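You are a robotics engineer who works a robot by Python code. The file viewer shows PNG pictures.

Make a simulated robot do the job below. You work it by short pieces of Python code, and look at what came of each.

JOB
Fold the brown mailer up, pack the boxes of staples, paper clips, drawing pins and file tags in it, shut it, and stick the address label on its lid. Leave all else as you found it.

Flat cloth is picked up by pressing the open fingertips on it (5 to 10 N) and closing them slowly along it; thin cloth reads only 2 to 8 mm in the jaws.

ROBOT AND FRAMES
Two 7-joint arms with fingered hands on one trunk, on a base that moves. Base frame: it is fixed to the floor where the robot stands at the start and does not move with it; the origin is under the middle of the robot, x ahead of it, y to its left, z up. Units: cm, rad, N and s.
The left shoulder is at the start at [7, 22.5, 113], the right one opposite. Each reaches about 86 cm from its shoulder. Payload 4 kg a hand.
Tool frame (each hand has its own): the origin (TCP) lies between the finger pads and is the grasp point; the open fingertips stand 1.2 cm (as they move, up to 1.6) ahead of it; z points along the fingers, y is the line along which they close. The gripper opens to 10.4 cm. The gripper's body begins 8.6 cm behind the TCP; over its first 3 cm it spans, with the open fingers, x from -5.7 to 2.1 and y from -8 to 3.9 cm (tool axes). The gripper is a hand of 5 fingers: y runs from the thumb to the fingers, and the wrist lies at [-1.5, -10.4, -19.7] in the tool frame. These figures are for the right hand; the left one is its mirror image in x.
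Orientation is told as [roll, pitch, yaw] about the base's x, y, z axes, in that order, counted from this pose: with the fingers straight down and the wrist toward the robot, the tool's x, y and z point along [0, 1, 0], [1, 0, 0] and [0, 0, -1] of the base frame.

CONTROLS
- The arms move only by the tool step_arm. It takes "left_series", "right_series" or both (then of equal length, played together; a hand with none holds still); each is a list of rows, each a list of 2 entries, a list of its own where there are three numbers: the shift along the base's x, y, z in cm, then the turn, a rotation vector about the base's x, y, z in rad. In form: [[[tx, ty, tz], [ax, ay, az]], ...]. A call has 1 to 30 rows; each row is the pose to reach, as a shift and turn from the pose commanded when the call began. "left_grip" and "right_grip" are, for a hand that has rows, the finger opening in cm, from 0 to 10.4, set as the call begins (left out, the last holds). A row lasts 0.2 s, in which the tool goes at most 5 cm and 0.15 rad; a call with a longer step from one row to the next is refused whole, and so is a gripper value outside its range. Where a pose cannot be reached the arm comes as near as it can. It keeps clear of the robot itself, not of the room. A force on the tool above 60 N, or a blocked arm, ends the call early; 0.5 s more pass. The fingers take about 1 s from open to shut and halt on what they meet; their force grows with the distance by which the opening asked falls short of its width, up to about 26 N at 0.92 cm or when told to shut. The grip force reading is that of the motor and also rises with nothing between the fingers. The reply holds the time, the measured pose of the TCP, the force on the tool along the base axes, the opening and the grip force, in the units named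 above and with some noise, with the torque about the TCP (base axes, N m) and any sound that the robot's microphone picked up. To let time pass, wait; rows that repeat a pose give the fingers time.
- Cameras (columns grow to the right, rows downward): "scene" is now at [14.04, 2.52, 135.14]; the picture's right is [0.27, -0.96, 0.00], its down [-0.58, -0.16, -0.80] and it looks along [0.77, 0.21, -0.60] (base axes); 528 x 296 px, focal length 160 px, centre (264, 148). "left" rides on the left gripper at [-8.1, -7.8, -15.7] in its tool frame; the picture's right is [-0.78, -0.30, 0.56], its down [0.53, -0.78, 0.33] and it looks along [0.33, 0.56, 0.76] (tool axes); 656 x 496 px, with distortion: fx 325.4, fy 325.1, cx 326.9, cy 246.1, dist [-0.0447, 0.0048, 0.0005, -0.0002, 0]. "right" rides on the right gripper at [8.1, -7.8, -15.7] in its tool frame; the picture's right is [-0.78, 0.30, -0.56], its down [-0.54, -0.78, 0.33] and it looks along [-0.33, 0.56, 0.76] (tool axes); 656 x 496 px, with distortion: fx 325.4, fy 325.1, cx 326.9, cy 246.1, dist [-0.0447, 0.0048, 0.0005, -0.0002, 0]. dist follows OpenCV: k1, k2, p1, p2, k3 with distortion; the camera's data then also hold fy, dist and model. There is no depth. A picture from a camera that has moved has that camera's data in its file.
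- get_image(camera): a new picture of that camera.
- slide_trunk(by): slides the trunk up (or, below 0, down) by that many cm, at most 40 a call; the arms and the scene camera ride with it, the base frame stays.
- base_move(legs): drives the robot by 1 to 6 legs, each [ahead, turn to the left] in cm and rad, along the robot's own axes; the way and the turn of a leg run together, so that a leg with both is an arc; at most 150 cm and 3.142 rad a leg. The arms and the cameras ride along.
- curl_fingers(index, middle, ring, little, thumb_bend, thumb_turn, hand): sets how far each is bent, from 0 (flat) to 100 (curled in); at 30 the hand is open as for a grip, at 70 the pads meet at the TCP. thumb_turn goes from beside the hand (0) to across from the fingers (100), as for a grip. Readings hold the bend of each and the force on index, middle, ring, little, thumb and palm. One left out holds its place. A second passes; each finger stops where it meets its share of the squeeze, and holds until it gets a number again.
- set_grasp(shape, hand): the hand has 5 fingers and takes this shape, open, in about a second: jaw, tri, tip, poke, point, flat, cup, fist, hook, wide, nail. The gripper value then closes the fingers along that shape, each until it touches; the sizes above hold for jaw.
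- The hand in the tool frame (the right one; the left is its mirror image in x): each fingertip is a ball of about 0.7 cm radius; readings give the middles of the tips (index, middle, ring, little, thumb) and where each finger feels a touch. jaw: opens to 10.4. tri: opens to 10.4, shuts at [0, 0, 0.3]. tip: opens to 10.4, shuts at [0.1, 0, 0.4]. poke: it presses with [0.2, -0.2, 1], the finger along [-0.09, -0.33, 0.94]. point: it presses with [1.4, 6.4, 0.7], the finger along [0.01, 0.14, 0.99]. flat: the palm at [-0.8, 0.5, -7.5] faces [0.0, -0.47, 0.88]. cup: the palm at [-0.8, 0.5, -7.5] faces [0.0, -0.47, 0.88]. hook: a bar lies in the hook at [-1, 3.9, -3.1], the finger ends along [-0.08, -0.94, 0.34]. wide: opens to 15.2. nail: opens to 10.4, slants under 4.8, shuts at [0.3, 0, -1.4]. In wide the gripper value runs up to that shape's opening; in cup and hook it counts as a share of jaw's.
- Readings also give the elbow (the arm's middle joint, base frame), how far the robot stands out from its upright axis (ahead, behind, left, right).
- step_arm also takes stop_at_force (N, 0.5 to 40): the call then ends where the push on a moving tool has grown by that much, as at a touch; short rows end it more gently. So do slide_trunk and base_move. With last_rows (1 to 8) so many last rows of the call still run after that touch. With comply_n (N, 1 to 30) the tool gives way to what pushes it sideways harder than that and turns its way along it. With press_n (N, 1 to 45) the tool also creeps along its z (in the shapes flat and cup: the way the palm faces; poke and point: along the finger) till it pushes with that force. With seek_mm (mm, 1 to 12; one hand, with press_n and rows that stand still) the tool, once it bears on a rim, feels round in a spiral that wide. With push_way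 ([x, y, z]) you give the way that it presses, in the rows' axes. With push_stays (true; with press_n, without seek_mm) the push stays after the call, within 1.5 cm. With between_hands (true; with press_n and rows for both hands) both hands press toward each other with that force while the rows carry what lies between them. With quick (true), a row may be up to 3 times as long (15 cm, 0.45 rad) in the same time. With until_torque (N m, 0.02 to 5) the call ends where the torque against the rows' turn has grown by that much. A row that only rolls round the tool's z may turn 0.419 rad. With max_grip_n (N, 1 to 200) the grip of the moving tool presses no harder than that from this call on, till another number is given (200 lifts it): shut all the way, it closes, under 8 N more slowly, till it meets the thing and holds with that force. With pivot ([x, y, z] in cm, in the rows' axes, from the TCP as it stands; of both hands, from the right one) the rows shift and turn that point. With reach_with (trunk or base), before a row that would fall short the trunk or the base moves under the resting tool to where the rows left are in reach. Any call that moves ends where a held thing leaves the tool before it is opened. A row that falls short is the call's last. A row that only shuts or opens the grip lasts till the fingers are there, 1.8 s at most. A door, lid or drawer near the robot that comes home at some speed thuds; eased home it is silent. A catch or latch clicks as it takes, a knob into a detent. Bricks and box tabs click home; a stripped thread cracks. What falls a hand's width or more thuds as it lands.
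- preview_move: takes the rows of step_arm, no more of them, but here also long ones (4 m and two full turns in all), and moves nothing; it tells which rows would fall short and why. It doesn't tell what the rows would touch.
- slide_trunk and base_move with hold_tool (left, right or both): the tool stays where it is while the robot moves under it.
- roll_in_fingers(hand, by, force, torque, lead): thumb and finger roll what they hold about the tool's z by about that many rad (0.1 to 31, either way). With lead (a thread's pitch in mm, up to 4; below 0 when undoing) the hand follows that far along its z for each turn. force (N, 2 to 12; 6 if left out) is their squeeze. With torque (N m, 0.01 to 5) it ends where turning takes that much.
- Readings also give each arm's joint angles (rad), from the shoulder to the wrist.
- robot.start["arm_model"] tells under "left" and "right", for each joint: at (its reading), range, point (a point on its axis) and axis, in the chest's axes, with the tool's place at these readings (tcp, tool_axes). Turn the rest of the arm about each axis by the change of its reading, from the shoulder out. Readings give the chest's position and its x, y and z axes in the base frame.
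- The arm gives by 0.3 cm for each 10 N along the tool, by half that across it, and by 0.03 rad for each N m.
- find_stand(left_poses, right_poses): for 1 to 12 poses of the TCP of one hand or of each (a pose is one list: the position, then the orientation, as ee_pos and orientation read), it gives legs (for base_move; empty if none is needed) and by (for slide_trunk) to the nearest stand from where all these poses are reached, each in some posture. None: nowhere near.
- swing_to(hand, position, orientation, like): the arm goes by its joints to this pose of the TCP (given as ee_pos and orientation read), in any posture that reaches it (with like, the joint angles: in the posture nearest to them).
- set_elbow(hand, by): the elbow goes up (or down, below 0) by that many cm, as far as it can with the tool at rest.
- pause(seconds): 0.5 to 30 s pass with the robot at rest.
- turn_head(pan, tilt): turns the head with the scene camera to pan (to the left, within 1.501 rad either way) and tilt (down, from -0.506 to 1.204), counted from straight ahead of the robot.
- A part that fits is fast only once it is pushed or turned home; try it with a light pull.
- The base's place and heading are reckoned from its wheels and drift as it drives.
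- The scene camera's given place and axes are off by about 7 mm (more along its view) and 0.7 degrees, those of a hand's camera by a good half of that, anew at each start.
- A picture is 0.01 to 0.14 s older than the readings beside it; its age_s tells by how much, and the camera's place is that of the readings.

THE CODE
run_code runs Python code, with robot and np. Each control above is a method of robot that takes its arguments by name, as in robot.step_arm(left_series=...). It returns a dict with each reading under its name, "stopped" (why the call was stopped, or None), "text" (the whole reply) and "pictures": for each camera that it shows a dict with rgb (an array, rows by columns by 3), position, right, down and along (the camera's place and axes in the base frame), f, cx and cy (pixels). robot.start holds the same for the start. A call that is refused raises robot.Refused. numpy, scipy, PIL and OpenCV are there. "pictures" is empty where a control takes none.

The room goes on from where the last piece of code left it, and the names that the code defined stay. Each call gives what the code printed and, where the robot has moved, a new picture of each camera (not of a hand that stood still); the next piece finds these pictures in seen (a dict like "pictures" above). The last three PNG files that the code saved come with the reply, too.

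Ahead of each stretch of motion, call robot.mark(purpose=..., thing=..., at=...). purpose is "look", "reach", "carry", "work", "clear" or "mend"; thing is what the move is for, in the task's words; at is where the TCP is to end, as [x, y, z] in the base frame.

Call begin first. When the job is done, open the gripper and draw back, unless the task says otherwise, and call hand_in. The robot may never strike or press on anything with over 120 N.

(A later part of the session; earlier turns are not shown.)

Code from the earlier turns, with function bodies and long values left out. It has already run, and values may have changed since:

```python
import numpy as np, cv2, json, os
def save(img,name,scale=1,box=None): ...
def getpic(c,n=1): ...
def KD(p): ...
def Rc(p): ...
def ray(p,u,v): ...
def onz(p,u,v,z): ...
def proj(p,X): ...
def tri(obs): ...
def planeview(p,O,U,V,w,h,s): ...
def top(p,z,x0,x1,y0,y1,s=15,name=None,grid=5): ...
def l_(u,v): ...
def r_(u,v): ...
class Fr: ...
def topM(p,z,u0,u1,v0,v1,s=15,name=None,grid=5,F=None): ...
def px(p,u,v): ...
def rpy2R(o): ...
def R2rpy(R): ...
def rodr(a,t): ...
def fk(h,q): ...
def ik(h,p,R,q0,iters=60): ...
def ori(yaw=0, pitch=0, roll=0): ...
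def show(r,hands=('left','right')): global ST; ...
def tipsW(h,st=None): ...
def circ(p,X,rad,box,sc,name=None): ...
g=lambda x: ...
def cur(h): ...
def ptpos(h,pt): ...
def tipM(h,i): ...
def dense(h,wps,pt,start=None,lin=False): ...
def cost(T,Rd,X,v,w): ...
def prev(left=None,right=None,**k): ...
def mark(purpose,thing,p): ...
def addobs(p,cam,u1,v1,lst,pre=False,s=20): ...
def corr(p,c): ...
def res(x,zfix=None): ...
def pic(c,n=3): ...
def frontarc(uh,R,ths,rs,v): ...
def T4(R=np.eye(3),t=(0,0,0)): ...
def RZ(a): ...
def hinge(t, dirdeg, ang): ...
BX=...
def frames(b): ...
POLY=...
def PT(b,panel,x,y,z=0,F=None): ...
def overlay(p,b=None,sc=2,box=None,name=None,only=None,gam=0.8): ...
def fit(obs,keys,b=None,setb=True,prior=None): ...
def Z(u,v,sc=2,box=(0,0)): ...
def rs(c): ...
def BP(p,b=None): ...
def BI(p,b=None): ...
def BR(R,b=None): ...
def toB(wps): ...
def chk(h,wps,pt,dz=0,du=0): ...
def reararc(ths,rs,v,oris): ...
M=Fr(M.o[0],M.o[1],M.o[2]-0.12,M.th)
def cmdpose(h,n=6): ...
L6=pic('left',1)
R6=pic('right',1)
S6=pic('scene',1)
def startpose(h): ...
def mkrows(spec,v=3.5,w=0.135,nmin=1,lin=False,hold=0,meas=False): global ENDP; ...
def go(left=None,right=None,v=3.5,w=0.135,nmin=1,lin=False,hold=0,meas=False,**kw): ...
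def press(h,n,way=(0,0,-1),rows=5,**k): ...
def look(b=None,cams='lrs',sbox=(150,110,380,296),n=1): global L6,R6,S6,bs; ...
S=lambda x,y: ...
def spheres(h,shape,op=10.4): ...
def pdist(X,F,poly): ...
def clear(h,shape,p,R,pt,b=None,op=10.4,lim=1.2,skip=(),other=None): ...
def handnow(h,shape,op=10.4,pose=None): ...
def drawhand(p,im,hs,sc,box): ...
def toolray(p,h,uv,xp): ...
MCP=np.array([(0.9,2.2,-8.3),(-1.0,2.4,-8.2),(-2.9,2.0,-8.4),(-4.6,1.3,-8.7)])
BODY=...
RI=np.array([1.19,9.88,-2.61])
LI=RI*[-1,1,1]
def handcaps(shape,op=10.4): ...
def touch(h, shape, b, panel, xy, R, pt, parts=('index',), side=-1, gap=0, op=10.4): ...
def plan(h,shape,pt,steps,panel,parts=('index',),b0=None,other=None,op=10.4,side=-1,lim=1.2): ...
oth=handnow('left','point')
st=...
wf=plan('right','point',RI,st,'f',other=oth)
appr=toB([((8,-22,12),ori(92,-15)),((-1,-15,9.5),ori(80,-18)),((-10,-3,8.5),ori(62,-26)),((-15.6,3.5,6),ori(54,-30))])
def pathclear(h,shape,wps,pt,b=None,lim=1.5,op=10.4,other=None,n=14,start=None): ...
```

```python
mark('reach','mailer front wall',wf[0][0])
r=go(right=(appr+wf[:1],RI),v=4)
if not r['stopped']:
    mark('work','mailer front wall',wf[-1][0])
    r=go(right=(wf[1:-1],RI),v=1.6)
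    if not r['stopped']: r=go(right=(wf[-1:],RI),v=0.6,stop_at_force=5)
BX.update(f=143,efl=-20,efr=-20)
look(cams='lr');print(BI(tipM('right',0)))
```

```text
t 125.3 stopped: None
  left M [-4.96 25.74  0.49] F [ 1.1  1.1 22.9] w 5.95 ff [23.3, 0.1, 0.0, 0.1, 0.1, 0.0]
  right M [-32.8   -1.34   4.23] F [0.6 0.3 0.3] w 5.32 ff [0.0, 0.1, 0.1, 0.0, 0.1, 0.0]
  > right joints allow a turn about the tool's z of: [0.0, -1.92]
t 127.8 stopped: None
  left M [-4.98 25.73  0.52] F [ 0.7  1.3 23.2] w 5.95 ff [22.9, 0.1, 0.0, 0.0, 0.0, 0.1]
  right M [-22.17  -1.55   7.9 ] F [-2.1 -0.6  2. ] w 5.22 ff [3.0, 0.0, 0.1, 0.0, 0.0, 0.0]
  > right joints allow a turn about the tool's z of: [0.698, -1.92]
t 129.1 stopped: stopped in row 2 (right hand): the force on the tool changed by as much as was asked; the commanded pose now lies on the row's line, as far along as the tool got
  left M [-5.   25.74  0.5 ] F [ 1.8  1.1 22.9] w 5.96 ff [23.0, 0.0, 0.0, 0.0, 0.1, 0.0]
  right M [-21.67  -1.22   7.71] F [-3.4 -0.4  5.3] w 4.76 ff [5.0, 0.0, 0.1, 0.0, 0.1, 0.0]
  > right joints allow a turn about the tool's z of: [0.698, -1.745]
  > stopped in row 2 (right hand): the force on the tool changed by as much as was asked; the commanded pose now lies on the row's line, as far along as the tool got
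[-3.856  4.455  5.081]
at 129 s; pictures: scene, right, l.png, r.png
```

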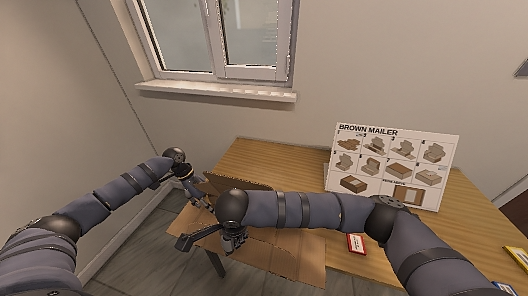

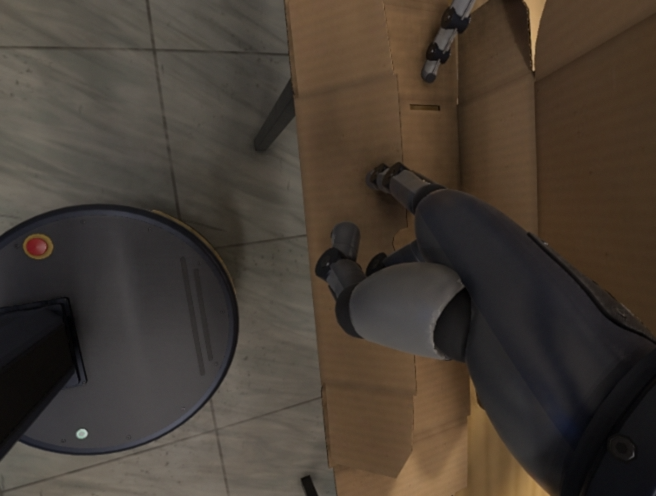

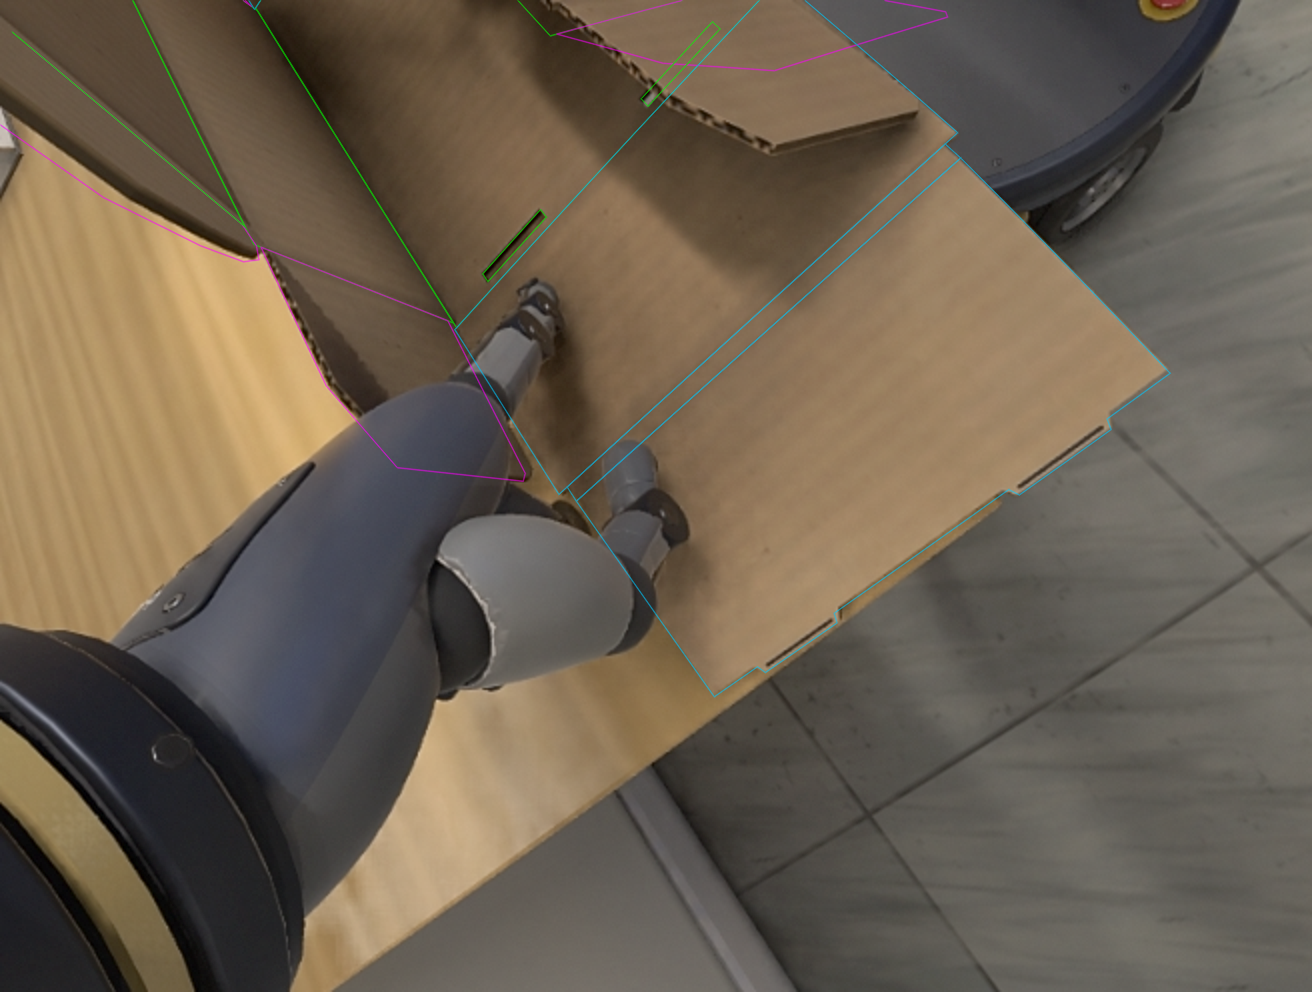

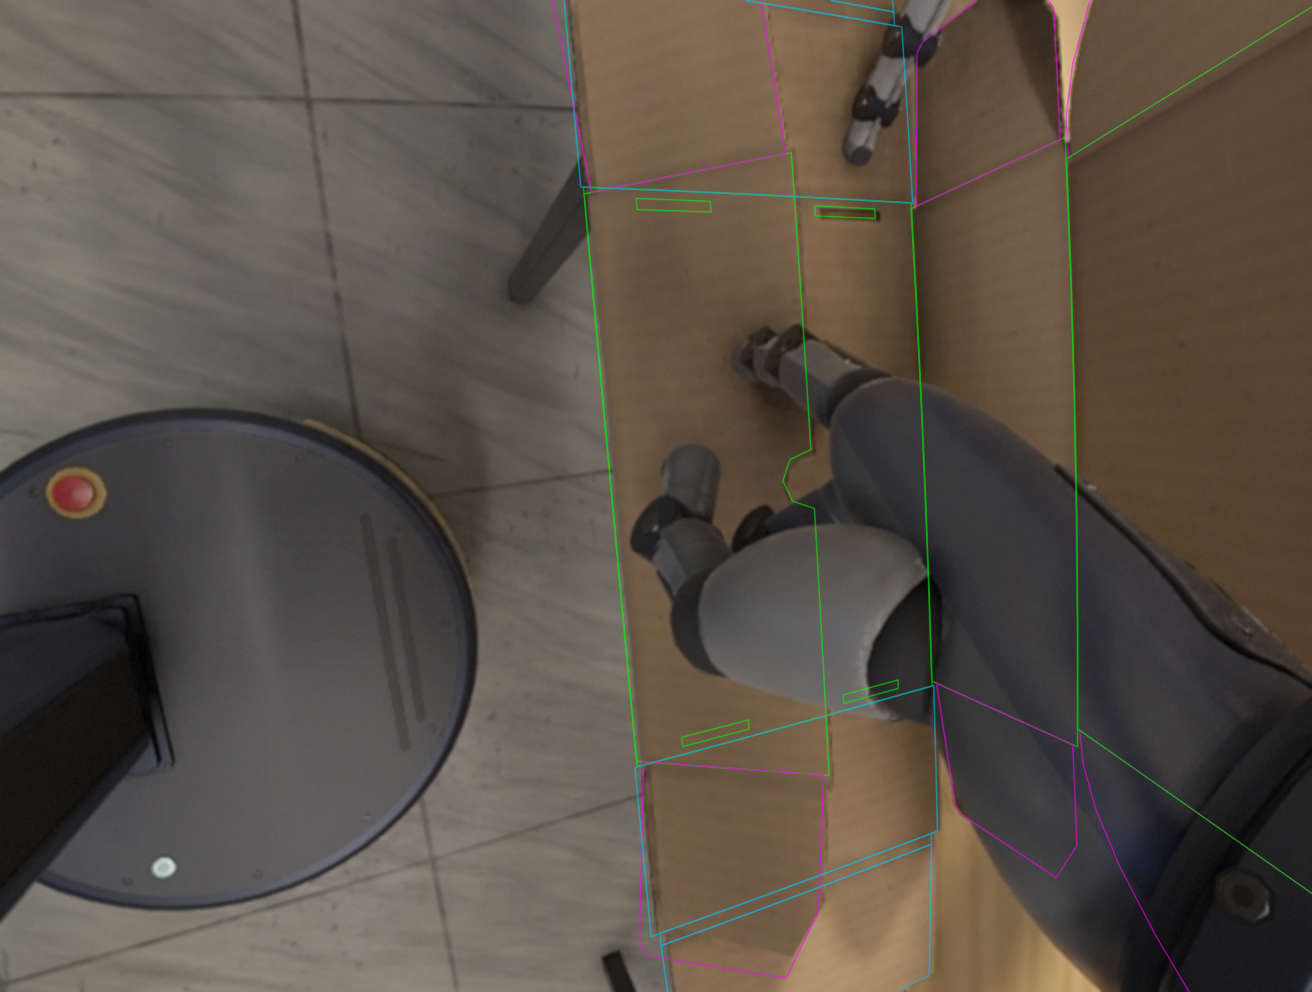

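```python
obs=[(L6,'efl',(7.15,5.95),Z(772,150)),(L6,'efl',(7.15,0.6),Z(917,114)),(L6,'efl',(4.75,7.15),Z(670,102)),(R6,'f',(7.65,-11.2),Z(790,155)),(R6,'f',(7.65,11.2),Z(828,778)),(R6,'efr',(7.15,-5.95),Z(795,955))]
fit(obs,['f','efl','efr'])
```

```text
{'f': 138.09, 'efl': -2.02, 'efr': -2.76} res [2.3 3.  2.  5.  3.2 3. ]
at 129 s; pictures: none, as the robot has not moved
```

```python
p0=ptpos('right',RI)
r=go(right=([(p0+[0.3,0,-0.9],None)],RI),v=0.4,meas=True,stop_at_force=5)
show(robot.pause(seconds=4))
look(cams='l');print(BI(tipM('right',0)))
```

```text
t 130.4 stopped: stopped in row 4 (right hand): the force on the tool changed by as much as was asked; the commanded pose now lies on the row's line, as far along as the tool got
  left M [-4.98 25.74  0.49] F [ 1.6 -0.4 22.8] w 5.97 ff [23.2, 0.0, 0.0, 0.0, 0.0, 0.0]
  right M [-21.66  -1.29   7.08] F [-3.3  2.3  3.6] w 5.06 ff [5.0, 0.0, 0.0, 0.1, 0.1, 0.0]
  > right joints allow a turn about the tool's z of: [0.698, -1.745]
  > stopped in row 4 (right hand): the force on the tool changed by as much as was asked; the commanded pose now lies on the row's line, as far along as the tool got
t 134.4 stopped: None
  left M [-5.01 25.85  0.48] F [ 3.7  0.1 22.6] w 6.06 ff [23.0, 0.0, 0.2, 0.0, 0.0, 0.0]
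  right M [-21.63  -1.49   7.03] F [-4.6 -0.3  2.5] w 5.4 ff [5.0, 0.1, 0.0, 0.0, 0.0, 0.0]
[-3.498  5.095  4.54 ]
at 134 s; pictures: scene, right, l.png
```

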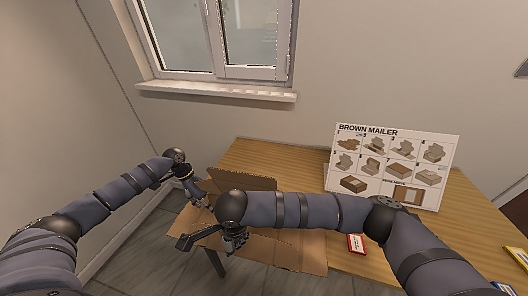

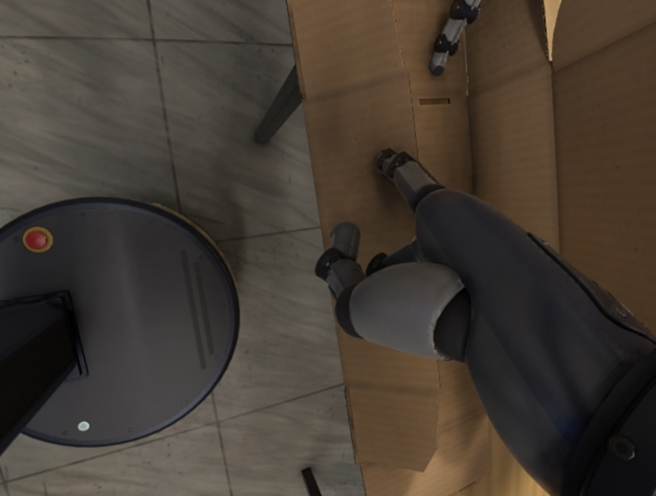

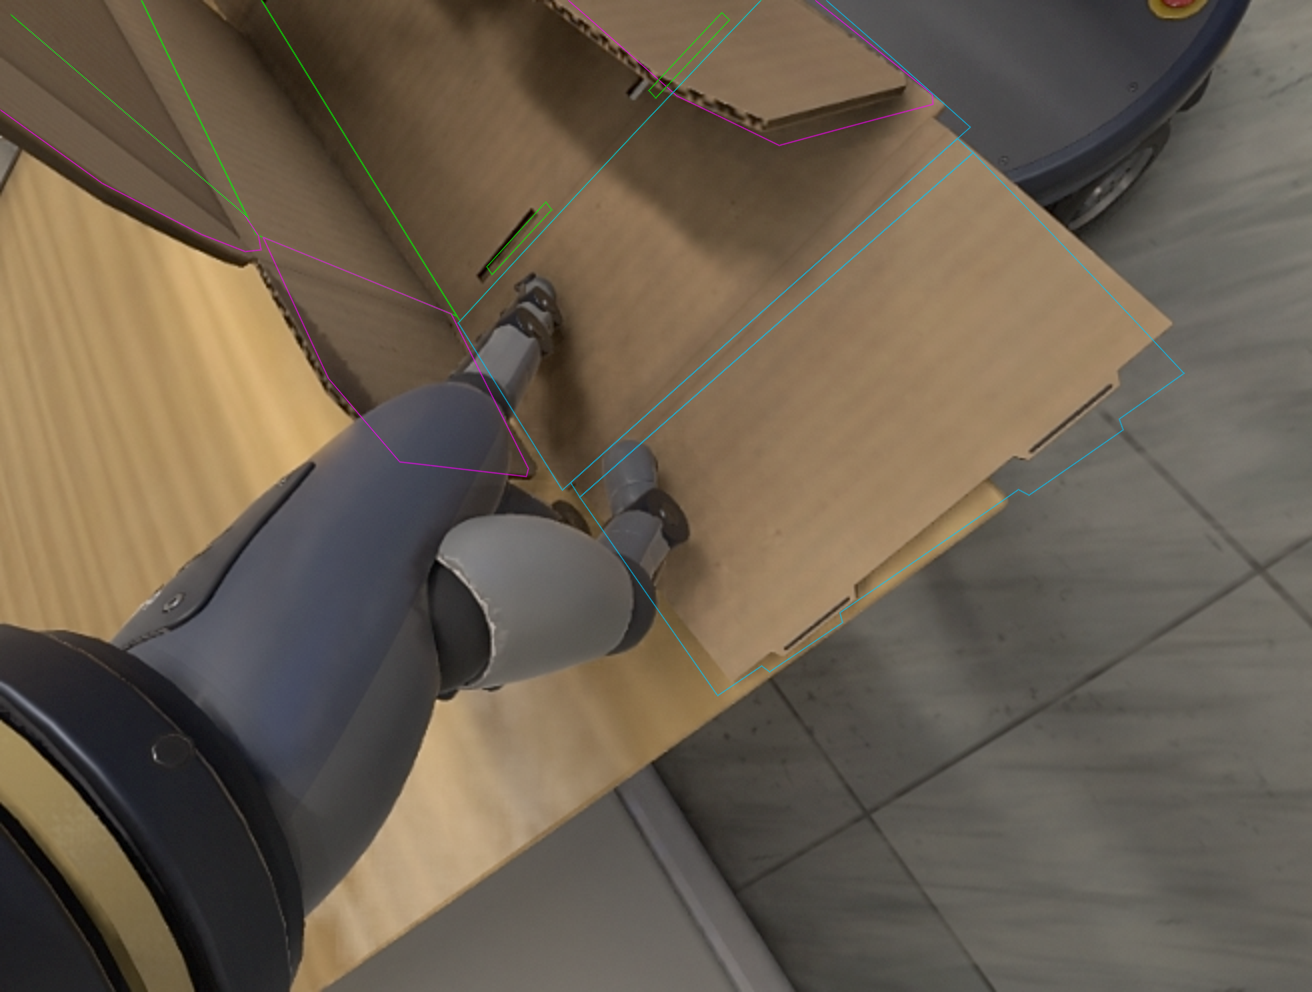

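```python
obs=[(L6,'efl',(7.15,5.95),Z(768,126)),(L6,'efl',(7.15,0.6),Z(905,89)),(L6,'il',(7.5,7.03),Z(1172,323)),(L6,'il',(7.5,-7.03),Z(731,683)),(L6,'base',(5.6,10.89),Z(480,278)),(L6,'base',(2.46,10.89),Z(535,211)),(L6,'base',(-2.46,10.89),Z(631,97)),(L6,'r',(7.65,11.2),Z(259,263))]
fit(obs,['u','v','yaw','f','efl'])
st=[({'f':t,'efl':0,'efr':0},(r_,-4.5),o) for t,r_,o in((133,6.2,(50,-30)),(115,6.2,(50,-28)),(95,6.4,(52,-27)),(72,7.0,(54,-27)))]
wr=plan('right','point',RI,st,'f')
up=toB([((-10.8,3.5,9.6),ori(58,-27))])
chk('right',wr+up,RI)
mark('clear','mailer front wall',up[-1][0])
r=go(right=(wr+up,RI),v=1.8)
BX.update(f=82,efl=0,efr=0)
look()
```

```text
{'u': -11.27, 'v': 1.17, 'yaw': 2.4, 'f': 135.22, 'efl': -0.49} res [2.9 0.6 2.9 3.  1.8 1.3 0.5 7.8]
{'f': 133, 'efl': 0, 'efr': 0} [-4.   4.5  5.2] {'index/f': -0.0}
{'f': 115, 'efl': 0, 'efr': 0} [-5.8  4.5  6. ] {'index/f': -0.0}
{'f': 95, 'efl': 0, 'efr': 0} [-7.9  4.5  6.5] {'index/f': -0.0}
{'f': 72, 'efl': 0, 'efr': 0} [-10.6   4.5   6.5] {'index/f': -0.0}
['d44 m0.30', 'd42 m0.30', 'd40 m0.29', 'd39 m0.27', 'd37 m0.31']
t 136.5 stopped: None
  left M [-4.98 25.83  0.45] F [ 3.6  0.7 23.3] w 6.07 ff [23.8, 0.0, 0.0, 0.0, 0.0, 0.1]
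  right M [-26.05  -5.11  11.7 ] F [0.6 0.6 0.3] w 5.31 ff [0.1, 0.0, 0.0, 0.0, 0.0, 0.0]
  > right joints allow a turn about the tool's z of: [0.873, -2.269]
at 136 s; pictures: scene, right, l.png, r.png, s.png
```

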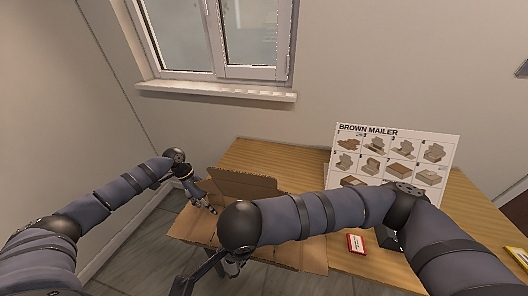

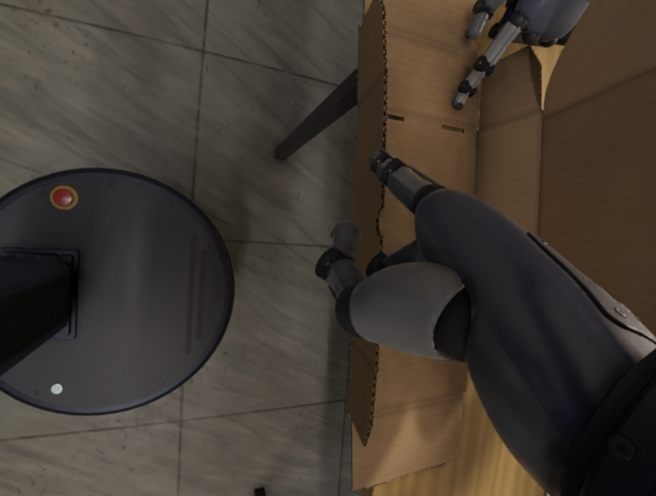

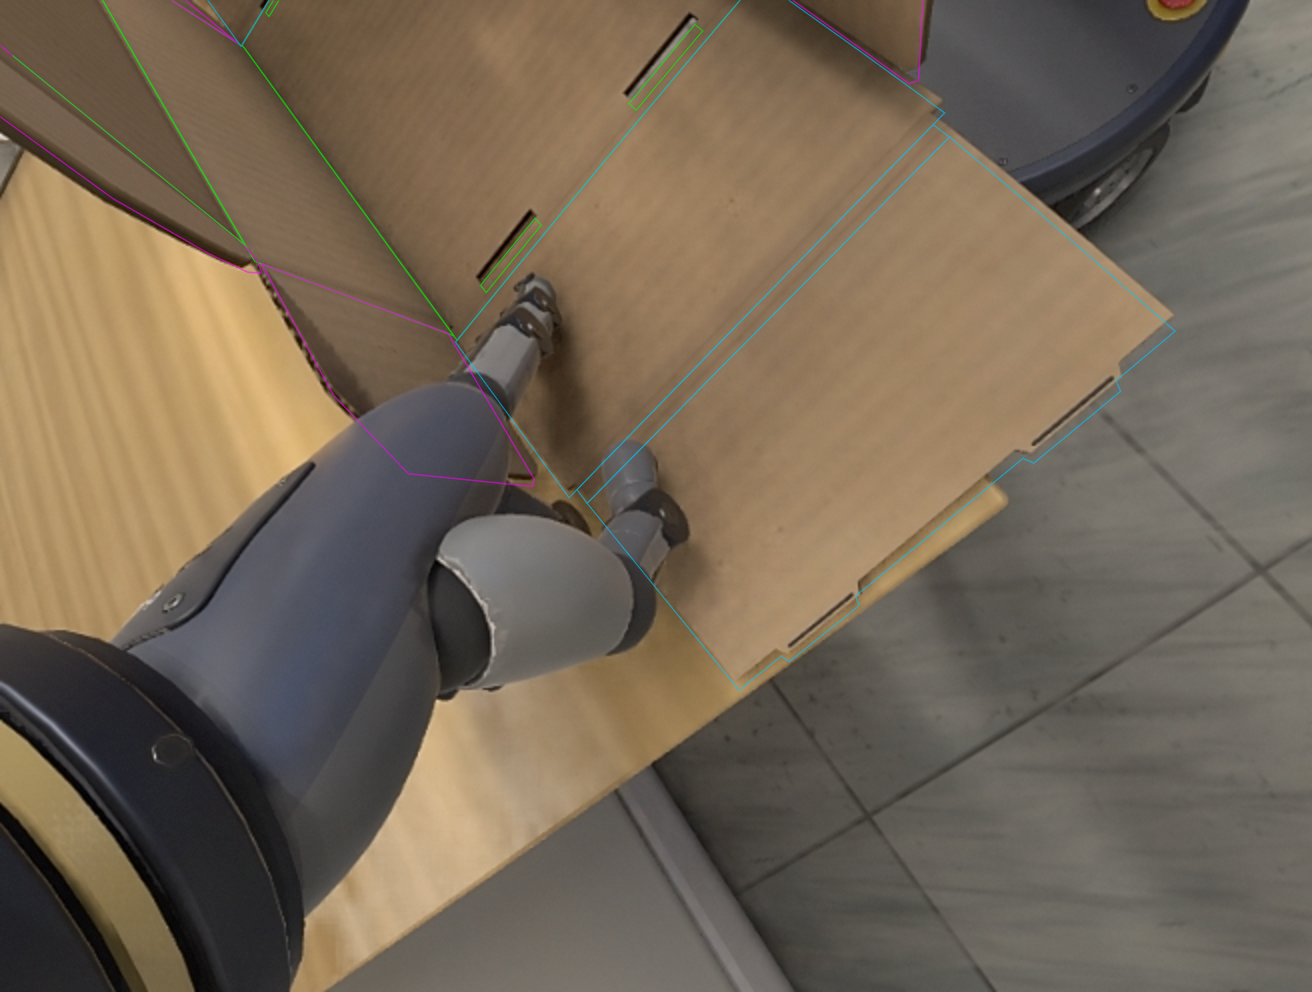

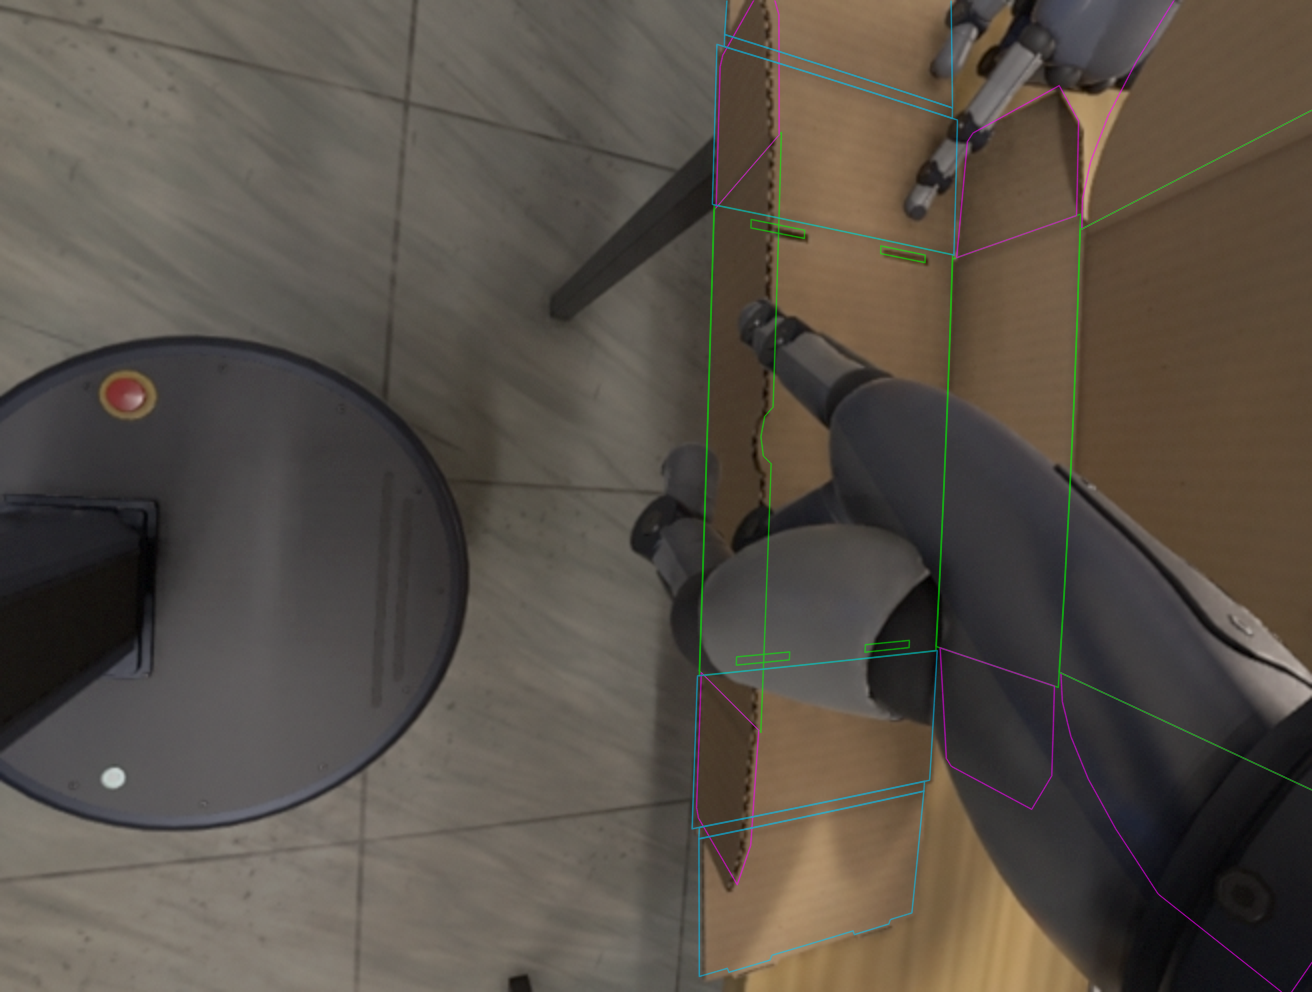

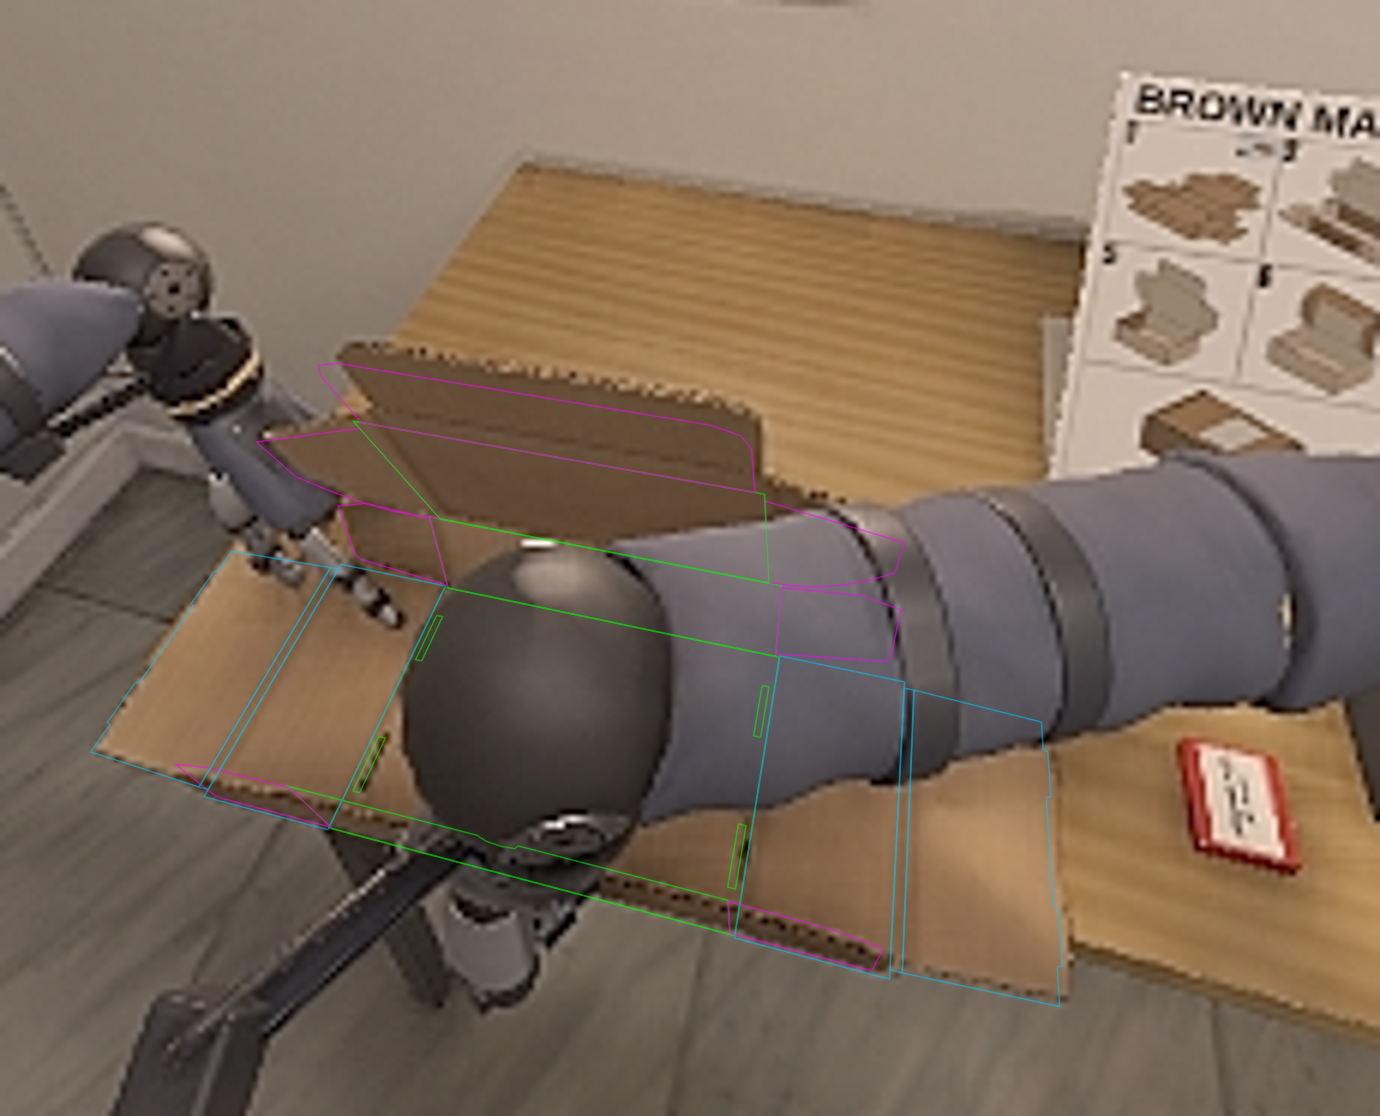

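```python
obs=[(R6,'base',(5.6,10.89),Z(927,262)),(R6,'base',(2.46,10.89),Z(882,251)),(R6,'base',(-2.46,10.89),Z(806,236)),(R6,'f',(7.65,-11.2),Z(771,135)),(R6,'efr',(7.15,-5.95),Z(730,889)),(R6,'ir',(7.5,-7.03),Z(706,980)),
(L6,'il',(7.5,7.03),Z(1173,315)),(L6,'il',(7.5,-7.03),Z(733,681)),(L6,'base',(5.6,10.89),Z(480,279)),(L6,'base',(2.46,10.89),Z(534,211)),(L6,'base',(-2.46,10.89),Z(629,97)),(L6,'base',(-5.6,10.89),Z(695,16)),(L6,'r',(7.65,11.2),Z(256,263)),(R6,'r',(7.65,11.2),Z(1086,219)),
(S6,'t',(7,-8.4),S(735,398)),(S6,'t',(7,8.4),S(358,345)),(S6,'ir',(7.5,-7.03),S(1066,997)),(S6,'il',(7.5,7.03),S(93,750))]
fit(obs,['u','v','yaw','f','r','lid'])
print('table edge in blank',BI([-14.15,-12,0]).round(1),BI([-14.15,0,0]).round(1),BI([-14.15,27,0]).round(1))
JI=np.array([0.6,5.9,0.3]);JT=np.array([0,-6,0.2])
for o,p in (((90,1.5,-20),(1.0,-7,1)),((85,1.5,-22),(0.8,-7,1)),((80,1.5,-20),(0.8,-7,1)),((90,1.5,-28),(1.0,-7,1)),((75,1.5,-18),(0.8,-7,1))):
    R=BR(ori(*o));P=BP(p);print(o,p,BI(P+R@JI).round(1),BI(P+R@JT).round(1),clear('right','jaw',P,R,(0,0,0),lim=3,skip=('base','orr')));chk('right',[(P,R)],(0,0,0))
```

```text
{'u': -11.28, 'v': 0.92, 'yaw': 2.77, 'f': 79.27, 'r': 87.73, 'lid': 18.29} res [1.9 2.  2.2 1.8 1.7 2.3 1.1 3.1 2.1 2.3 1.5 2.3 3.6 2.  2.  1.  1.2 1. ]
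table edge in blank [ -3.5 -12.8   0. ] [-2.9 -0.8  0. ] [-1.6 26.2  0. ]
(90, 1.5, -20) (1.0, -7, 1) [ 0.5 -1.1  0.7] [  1.1 -13.    0.7] {'ttip/table': -0.2, 'ftip/table': -0.1, 'ftip/r': 2.5}
['d40 m0.58']
(85, 1.5, -22) (0.8, -7, 1) [ 0.9 -1.1  0.7] [  0.4 -13.    0.7] {'ttip/table': -0.2, 'ftip/table': -0.1, 'ftip/r': 2.3}
['d39 m0.55']
(80, 1.5, -20) (0.8, -7, 1) [ 1.4 -1.1  0.7] [ -0.2 -12.9   0.7] {'ttip/table': -0.2, 'ftip/table': -0.1, 'ftip/r': 1.8, 'ftip/lid': 2.9, 'fing/lid': 2.9}
['d39 m0.55']
(90, 1.5, -28) (1.0, -7, 1) [ 0.6 -1.1  0.6] [  1.1 -13.    0.7] {'ftip/table': -0.2, 'ttip/table': -0.2, 'ftip/r': 3.0}
['d38 m0.52']
(75, 1.5, -18) (0.8, -7, 1) [ 1.9 -1.2  0.7] [ -0.7 -12.8   0.7] {'ttip/table': -0.2, 'ftip/table': -0.1, 'ftip/r': 1.2, 'ftip/lid': 2.4, 'fing/lid': 2.4, 'fing/r': 2.5}
['d39 m0.55']
at 136 s; pictures: none, as the robot has not moved
```

```python
O=np.zeros(3)
Rh=BR(ori(88,1.5,-20));Ph=BP((1.3,-7,1.5));Pa=BP((-1.2,-7,8))
w1=[(BP((-6,-6,12)),BR(ori(75,-10,-10))),(Pa,Rh)]
pathclear('right','point',w1,O,lim=2.5)
for s in (0,0.5,1): print(clear('right','jaw',Pa+(Ph-Pa)*s,Rh,O,lim=2.5), clear('right','jaw',Pa+(Ph-Pa)*s,Rh,O,op=0,lim=2.5))
prev(right=(w1,O),v=4)
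```

```text
clearance {'index/f': (1.8, 0.04)}
{} {}
{} {}
{'ttip/orr': 0.1, 'ftip/base': 0.2, 'ttip/table': 0.3, 'ftip/table': 0.4, 'ttip/base': 1.0, 'ftip/r': 2.0} {'ftip/base': 0.1, 'ttip/base': 0.3, 'ftip/table': 0.3, 'ttip/table': 0.5, 'ftip/r': 2.2}
8 rows: every row is in reach
right fingertips at the last pose, as now bent (base frame): [[38.7, 33.3, 86.4], [43.5, 23.7, 89.8], [44.7, 23.9, 90.9], [45.7, 24.2, 91.7], [40.7, 26.7, 86.0]]
at 136 s; pictures: scene
```

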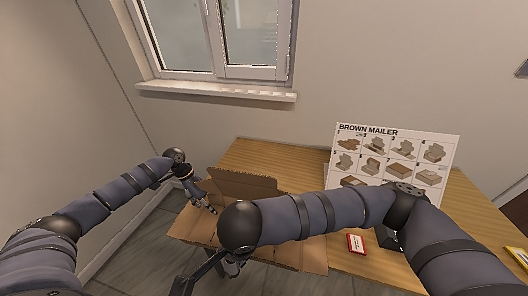

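```python
mark('reach','mailer floor (hold it down)',Ph)
r=go(right=(w1,O),v=4)
show(robot.set_grasp(shape='jaw',hand='right'),('right',))
r=go(right=([(Ph,Rh)],O),v=3)
press('right',18)
print(ST['right_fingertips'],[BI(tipM('right',i)).round(1) for i in range(5)])
look(cams='rs')
```

```text
t 139.3 stopped: None
  left M [-4.97 25.82  0.45] F [ 3.1  0.5 23.3] w 6.06 ff [23.6, 0.0, 0.1, 0.1, 0.1, 0.1]
  right M [-12.05  -6.11   8.06] F [ 0.3 -0.3 -0.1] w 5.31 ff [0.1, 0.0, 0.0, 0.0, 0.0, 0.0]
  > right joints allow a turn about the tool's z of: [1.745, -2.793]
t 140.2 stopped: None
  right M [-12.09  -6.08   8.04] F [0.1 0.6 0.2] w 9.73 ff [0.0, 0.1, 0.0, 0.0, 0.0, 0.1]
t 141.5 stopped: None
  left M [-4.99 25.82  0.45] F [ 3.8  1.5 24.5] w 6.06 ff [23.6, 0.0, 0.0, 0.1, 0.0, 0.0]
  right M [-9.71 -6.08  1.44] F [ 0.2  0.7 -0.9] w 10.39 ff [0.1, 0.0, 0.0, 0.0, 0.0, 0.1]
  > right joints allow a turn about the tool's z of: [1.92, -2.443]
t 143.0 stopped: None
  left M [-5.06 25.77  0.46] F [ 4.4  0.6 23.4] w 6.09 ff [23.0, 0.1, 0.0, 0.0, 0.0, 0.0]
  right M [-9.96 -5.9   1.03] F [-1.8 -2.5 17.9] w 10.16 ff [7.3, 0.0, 0.1, 0.0, 10.5, 0.0]
  > right joints allow a turn about the tool's z of: [1.92, -2.443]
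[[0.48, 5.88, 0.19], [-1.07, 5.94, 0.36], [-2.67, 5.88, -0.04], [-4.24, 5.38, -1.82], [-0.15, -6.21, 0.13]] [array([ 0.8, -1. ,  0.9]), array([ 2.3, -1. ,  1.3]), array([ 3.6, -1.1,  2.2]), array([ 4.5, -1.7,  4.4]), array([  1. , -13.1,   0.8])]
at 143 s; pictures: scene, right, r.png, s.png
```

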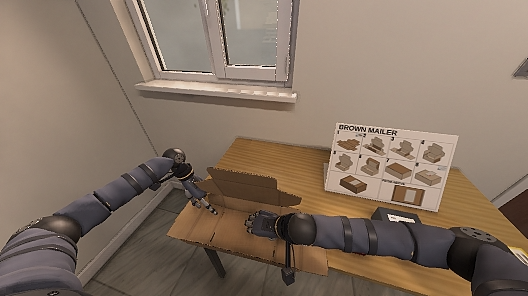

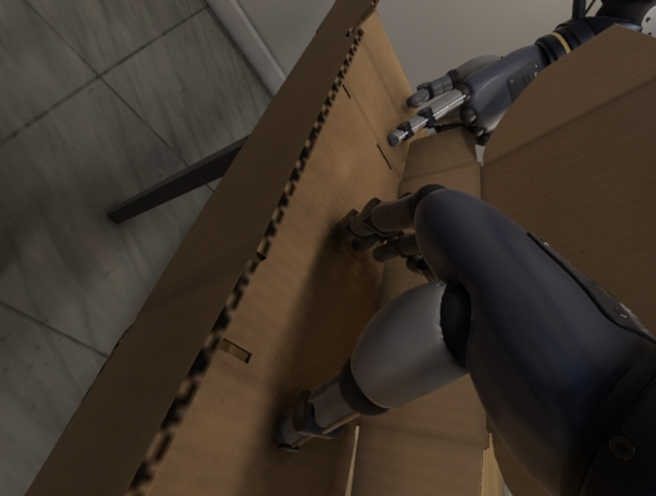

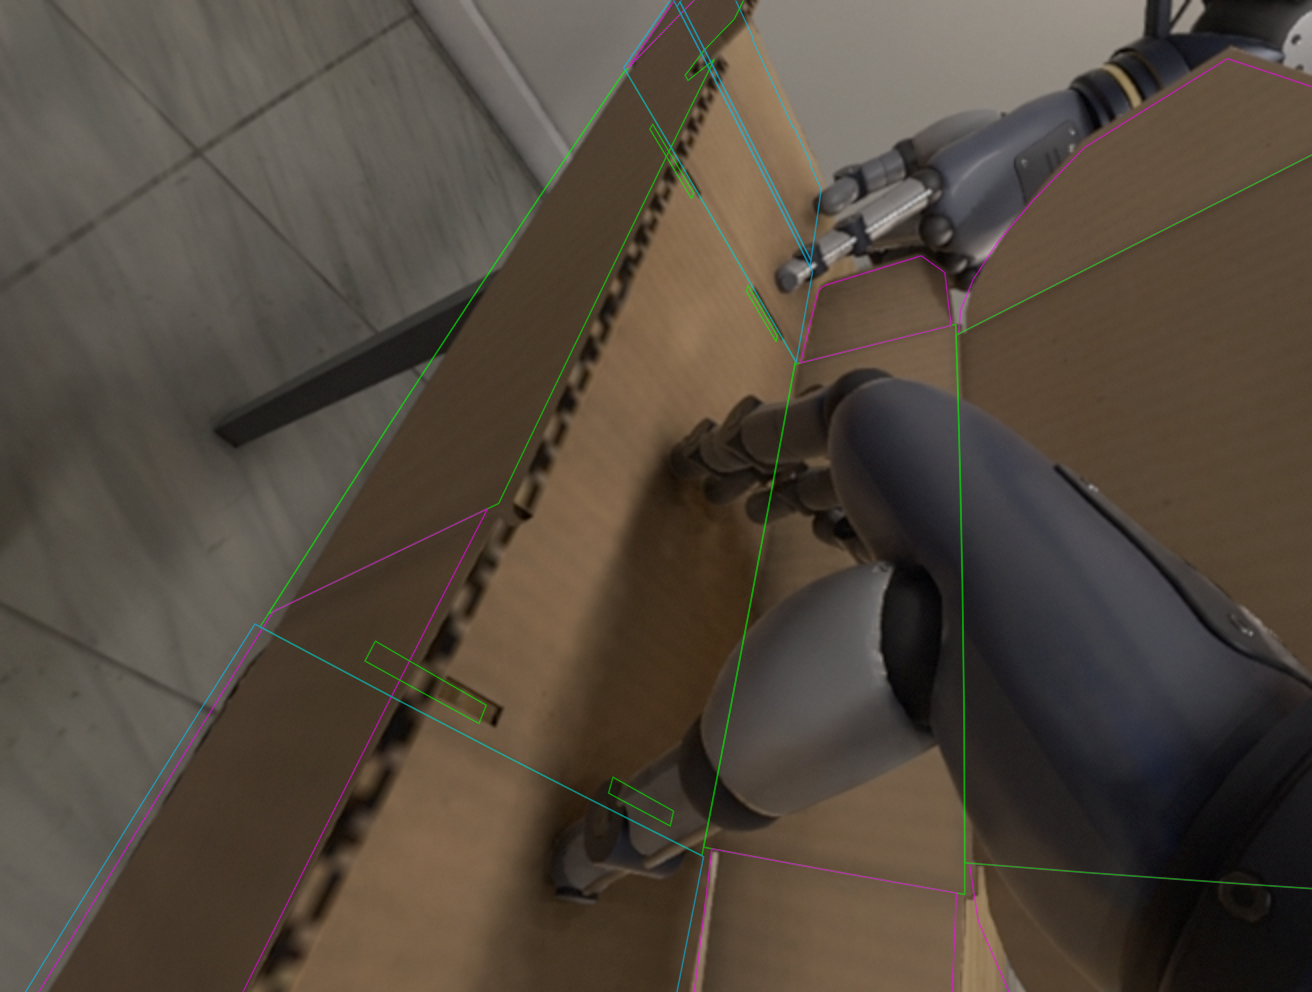

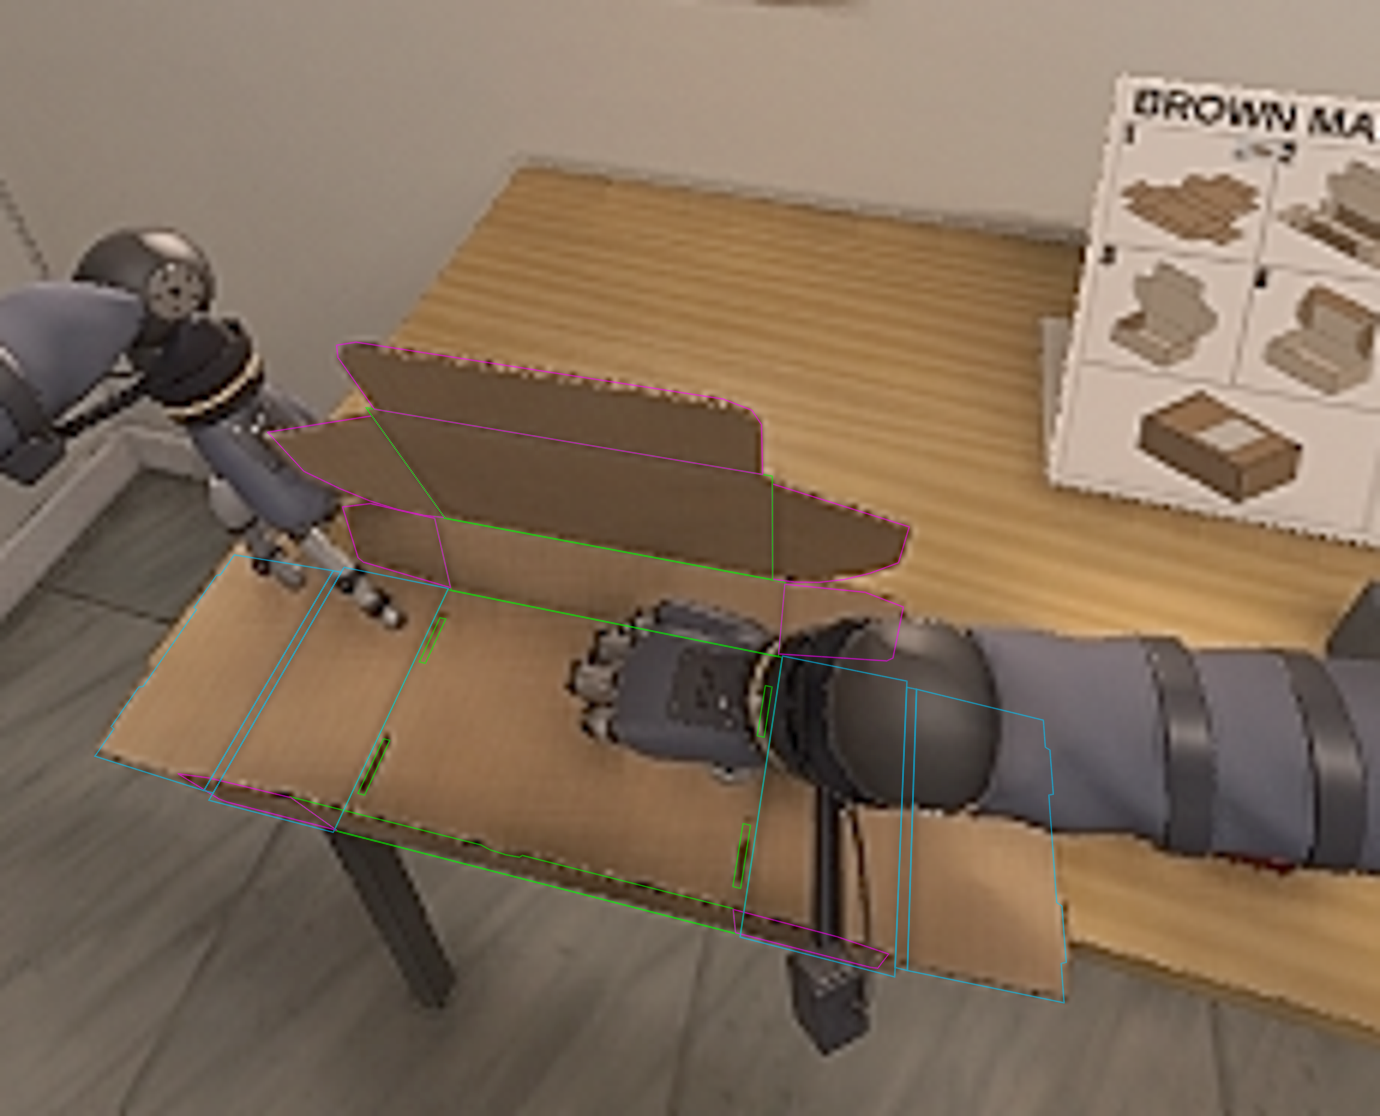

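```python
BX.update(f=80.5,erl=-7,err=-8)
oth=handnow('right','jaw')
print('front ear')
st=[({'efl':-2},(5.9,2.6),(-72,-14),0.7),({'efl':20},(5.9,2.6),(-75,-14)),({'efl':45},(5.9,2.6),(-80,-14)),({'efl':70},(5.9,2.8),(-85,-16)),({'efl':95},(5.9,3.0),(-90,-18)),({'efl':118},(5.9,3.3),(-94,-21)),({'efl':138},(5.9,3.6),(-97,-24))]
wef=plan('left','point',LI,st,'efl',other=oth,lim=1.8)
chk('left',wef,LI)
print('rear ear')
b1={**BX,'efl':75}
st=[({'erl':-9},(5.9,-2.2),(-100,-14),0.7),({'erl':15},(5.9,-2.2),(-98,-14)),({'erl':40},(5.9,-2.2),(-95,-14)),({'erl':65},(5.9,-2.4),(-90,-16)),({'erl':90},(5.9,-3.0),(-84,-19)),({'erl':115},(5.9,-3.8),(-76,-22)),({'erl':138},(5.9,-4.6),(-68,-24))]
wer=plan('left','point',LI,st,'erl',b0=b1,other=oth,lim=1.8)
chk('left',wer,LI)
```

```text
front ear
{'efl': -2} [-9.8 17.   2.4] {'index/efl': 0.7}
{'efl': 20} [-6.8 17.   2.9] {'index/efl': -0.0}
{'efl': 45} [-4.5 15.9  3.2] {'index/efl': -0.0}
{'efl': 70} [-2.9 14.   3.7] {'index/efl': -0.0}
{'efl': 95} [-2.3 11.5  4. ] {'index/efl': -0.0, 'palm/dl': 0.8, 'fist/dl': 1.1}
{'efl': 118} [-2.7  9.1  4.3] {'palm/dl': -0.5, 'index/efl': -0.0, 'wrist/dl': 0.9, 'fist/dl': 1.0}
{'efl': 138} [-3.8  7.4  4.4] {'index/efl': -0.0, 'palm/dl': 0.0, 'wrist/dl': 1.2}
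['d35 m0.41', 'd37 m0.49', 'd39 m0.55', 'd39 m0.56', 'd39 m0.55', 'd37 m0.49', 'd35 m0.42']
rear ear
{'erl': -9} [10.2 16.8  2.2] {'index/erl': 0.7, 'index/table': 1.5}
{'erl': 15} [ 7.  17.1  2.3] {'index/erl': -0.0, 'index/ol': 1.4, 'index/table': 1.6}
{'erl': 40} [ 4.6 16.2  2.4] {'index/erl': -0.0, 'index/ol': 1.5, 'index/table': 1.7}
{'erl': 65} [ 2.7 14.4  2.7] {'index/erl': -0.0, 'index/ol': 1.8}
{'erl': 90} [ 1.9 12.   3.3] {'index/erl': -0.0, 'palm/dl': 0.3, 'fist/dl': 0.8}
{'erl': 115} [2.1 9.4 4.1] {'palm/dl': -1.7, 'fist/dl': -0.6, 'index/erl': -0.0, 'wrist/dl': 0.3}
{'erl': 138} [3.3 7.4 4.9] {'palm/dl': -2.1, 'fist/dl': -1.1, 'index/erl': -0.0, 'wrist/dl': 0.0, 'thumb/efl': 1.3, 'palm/lid': 1.4}
['d55 m0.47', 'd52 m0.57', 'd49 m0.66', 'd45 m0.76', 'd41 m0.65', 'd38 m0.52', 'd37 m0.46']
at 143 s; pictures: none, as the robot has not moved
```

```python
pv=np.array([-0.4,0,0.3]);p0=ptpos('right',pv)
R1=BR(ori(88,3.5,12));p1=p0+[0.35,0,0]
for bb in ({},{'r':82,'lid':15},{'r':78,'lid':13}): print(bb,clear('right','jaw',p1,R1,pv,{**BX,**bb},lim=1.5,skip=('base','orr')))
chk('right',[(p1,R1)],pv)
DOWN=(M.R@np.array([0,0,-1.])).tolist()
mark('work','mailer lid (prop it upright)',p1)
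r=go(right=([(p1,R1)],pv),v=2,w=0.07,meas=True,hold=2,press_n=18,push_way=DOWN,push_stays=True)
print([BI(tipM('right',i)).round(1) for i in range(5)])
BX.update(r=79,lid=13)
look()
```

```text
{} {'wrist/dr': -3.3, 'palm/dr': -2.3, 'palm/lid': -2.2, 'fing/lid': -1.2, 'fing/r': -0.7, 'wrist/lid': -0.3, 'ftip/r': -0.2, 'palm/r': -0.1, 'ttip/table': -0.1, 'ftip/table': 0.3, 'ftip/lid': 1.0, 'cam/dr': 1.3}
{'r': 82, 'lid': 15} {'wrist/dr': -2.7, 'palm/dr': -1.3, 'palm/lid': -1.1, 'fing/lid': -0.4, 'ttip/table': -0.1, 'fing/r': 0.0, 'ftip/r': 0.3, 'wrist/lid': 0.3, 'ftip/table': 0.3, 'palm/r': 0.4, 'ftip/lid': 1.3}
{'r': 78, 'lid': 13} {'wrist/dr': -1.2, 'palm/dr': -0.2, 'palm/lid': -0.1, 'ttip/table': -0.1, 'fing/lid': 0.2, 'ftip/table': 0.3, 'fing/r': 0.6, 'ftip/r': 0.7, 'palm/r': 0.8, 'wrist/lid': 1.2}
['d48 m0.70']
t 145.9 stopped: None
  left M [-5.05 25.76  0.48] F [ 3.5  1.3 22.4] w 6.04 ff [23.0, 0.0, 0.1, 0.0, 0.0, 0.0]
  right M [-9.01 -5.95  1.21] F [-0.9 -3.6 17.9] w 10.09 ff [0.0, 6.9, 0.0, 0.0, 10.7, 0.0]
  > right joints allow a turn about the tool's z of: [3.142, -1.745]
[array([ 1.5, -1.3,  1.4]), array([ 3.2, -1. ,  1. ]), array([ 4.8, -1.2,  1.1]), array([ 6.6, -1.6,  2.4]), array([  1.4, -12.9,   0.8])]
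at 146 s; pictures: scene, right, l.png, r.png, s.png
```

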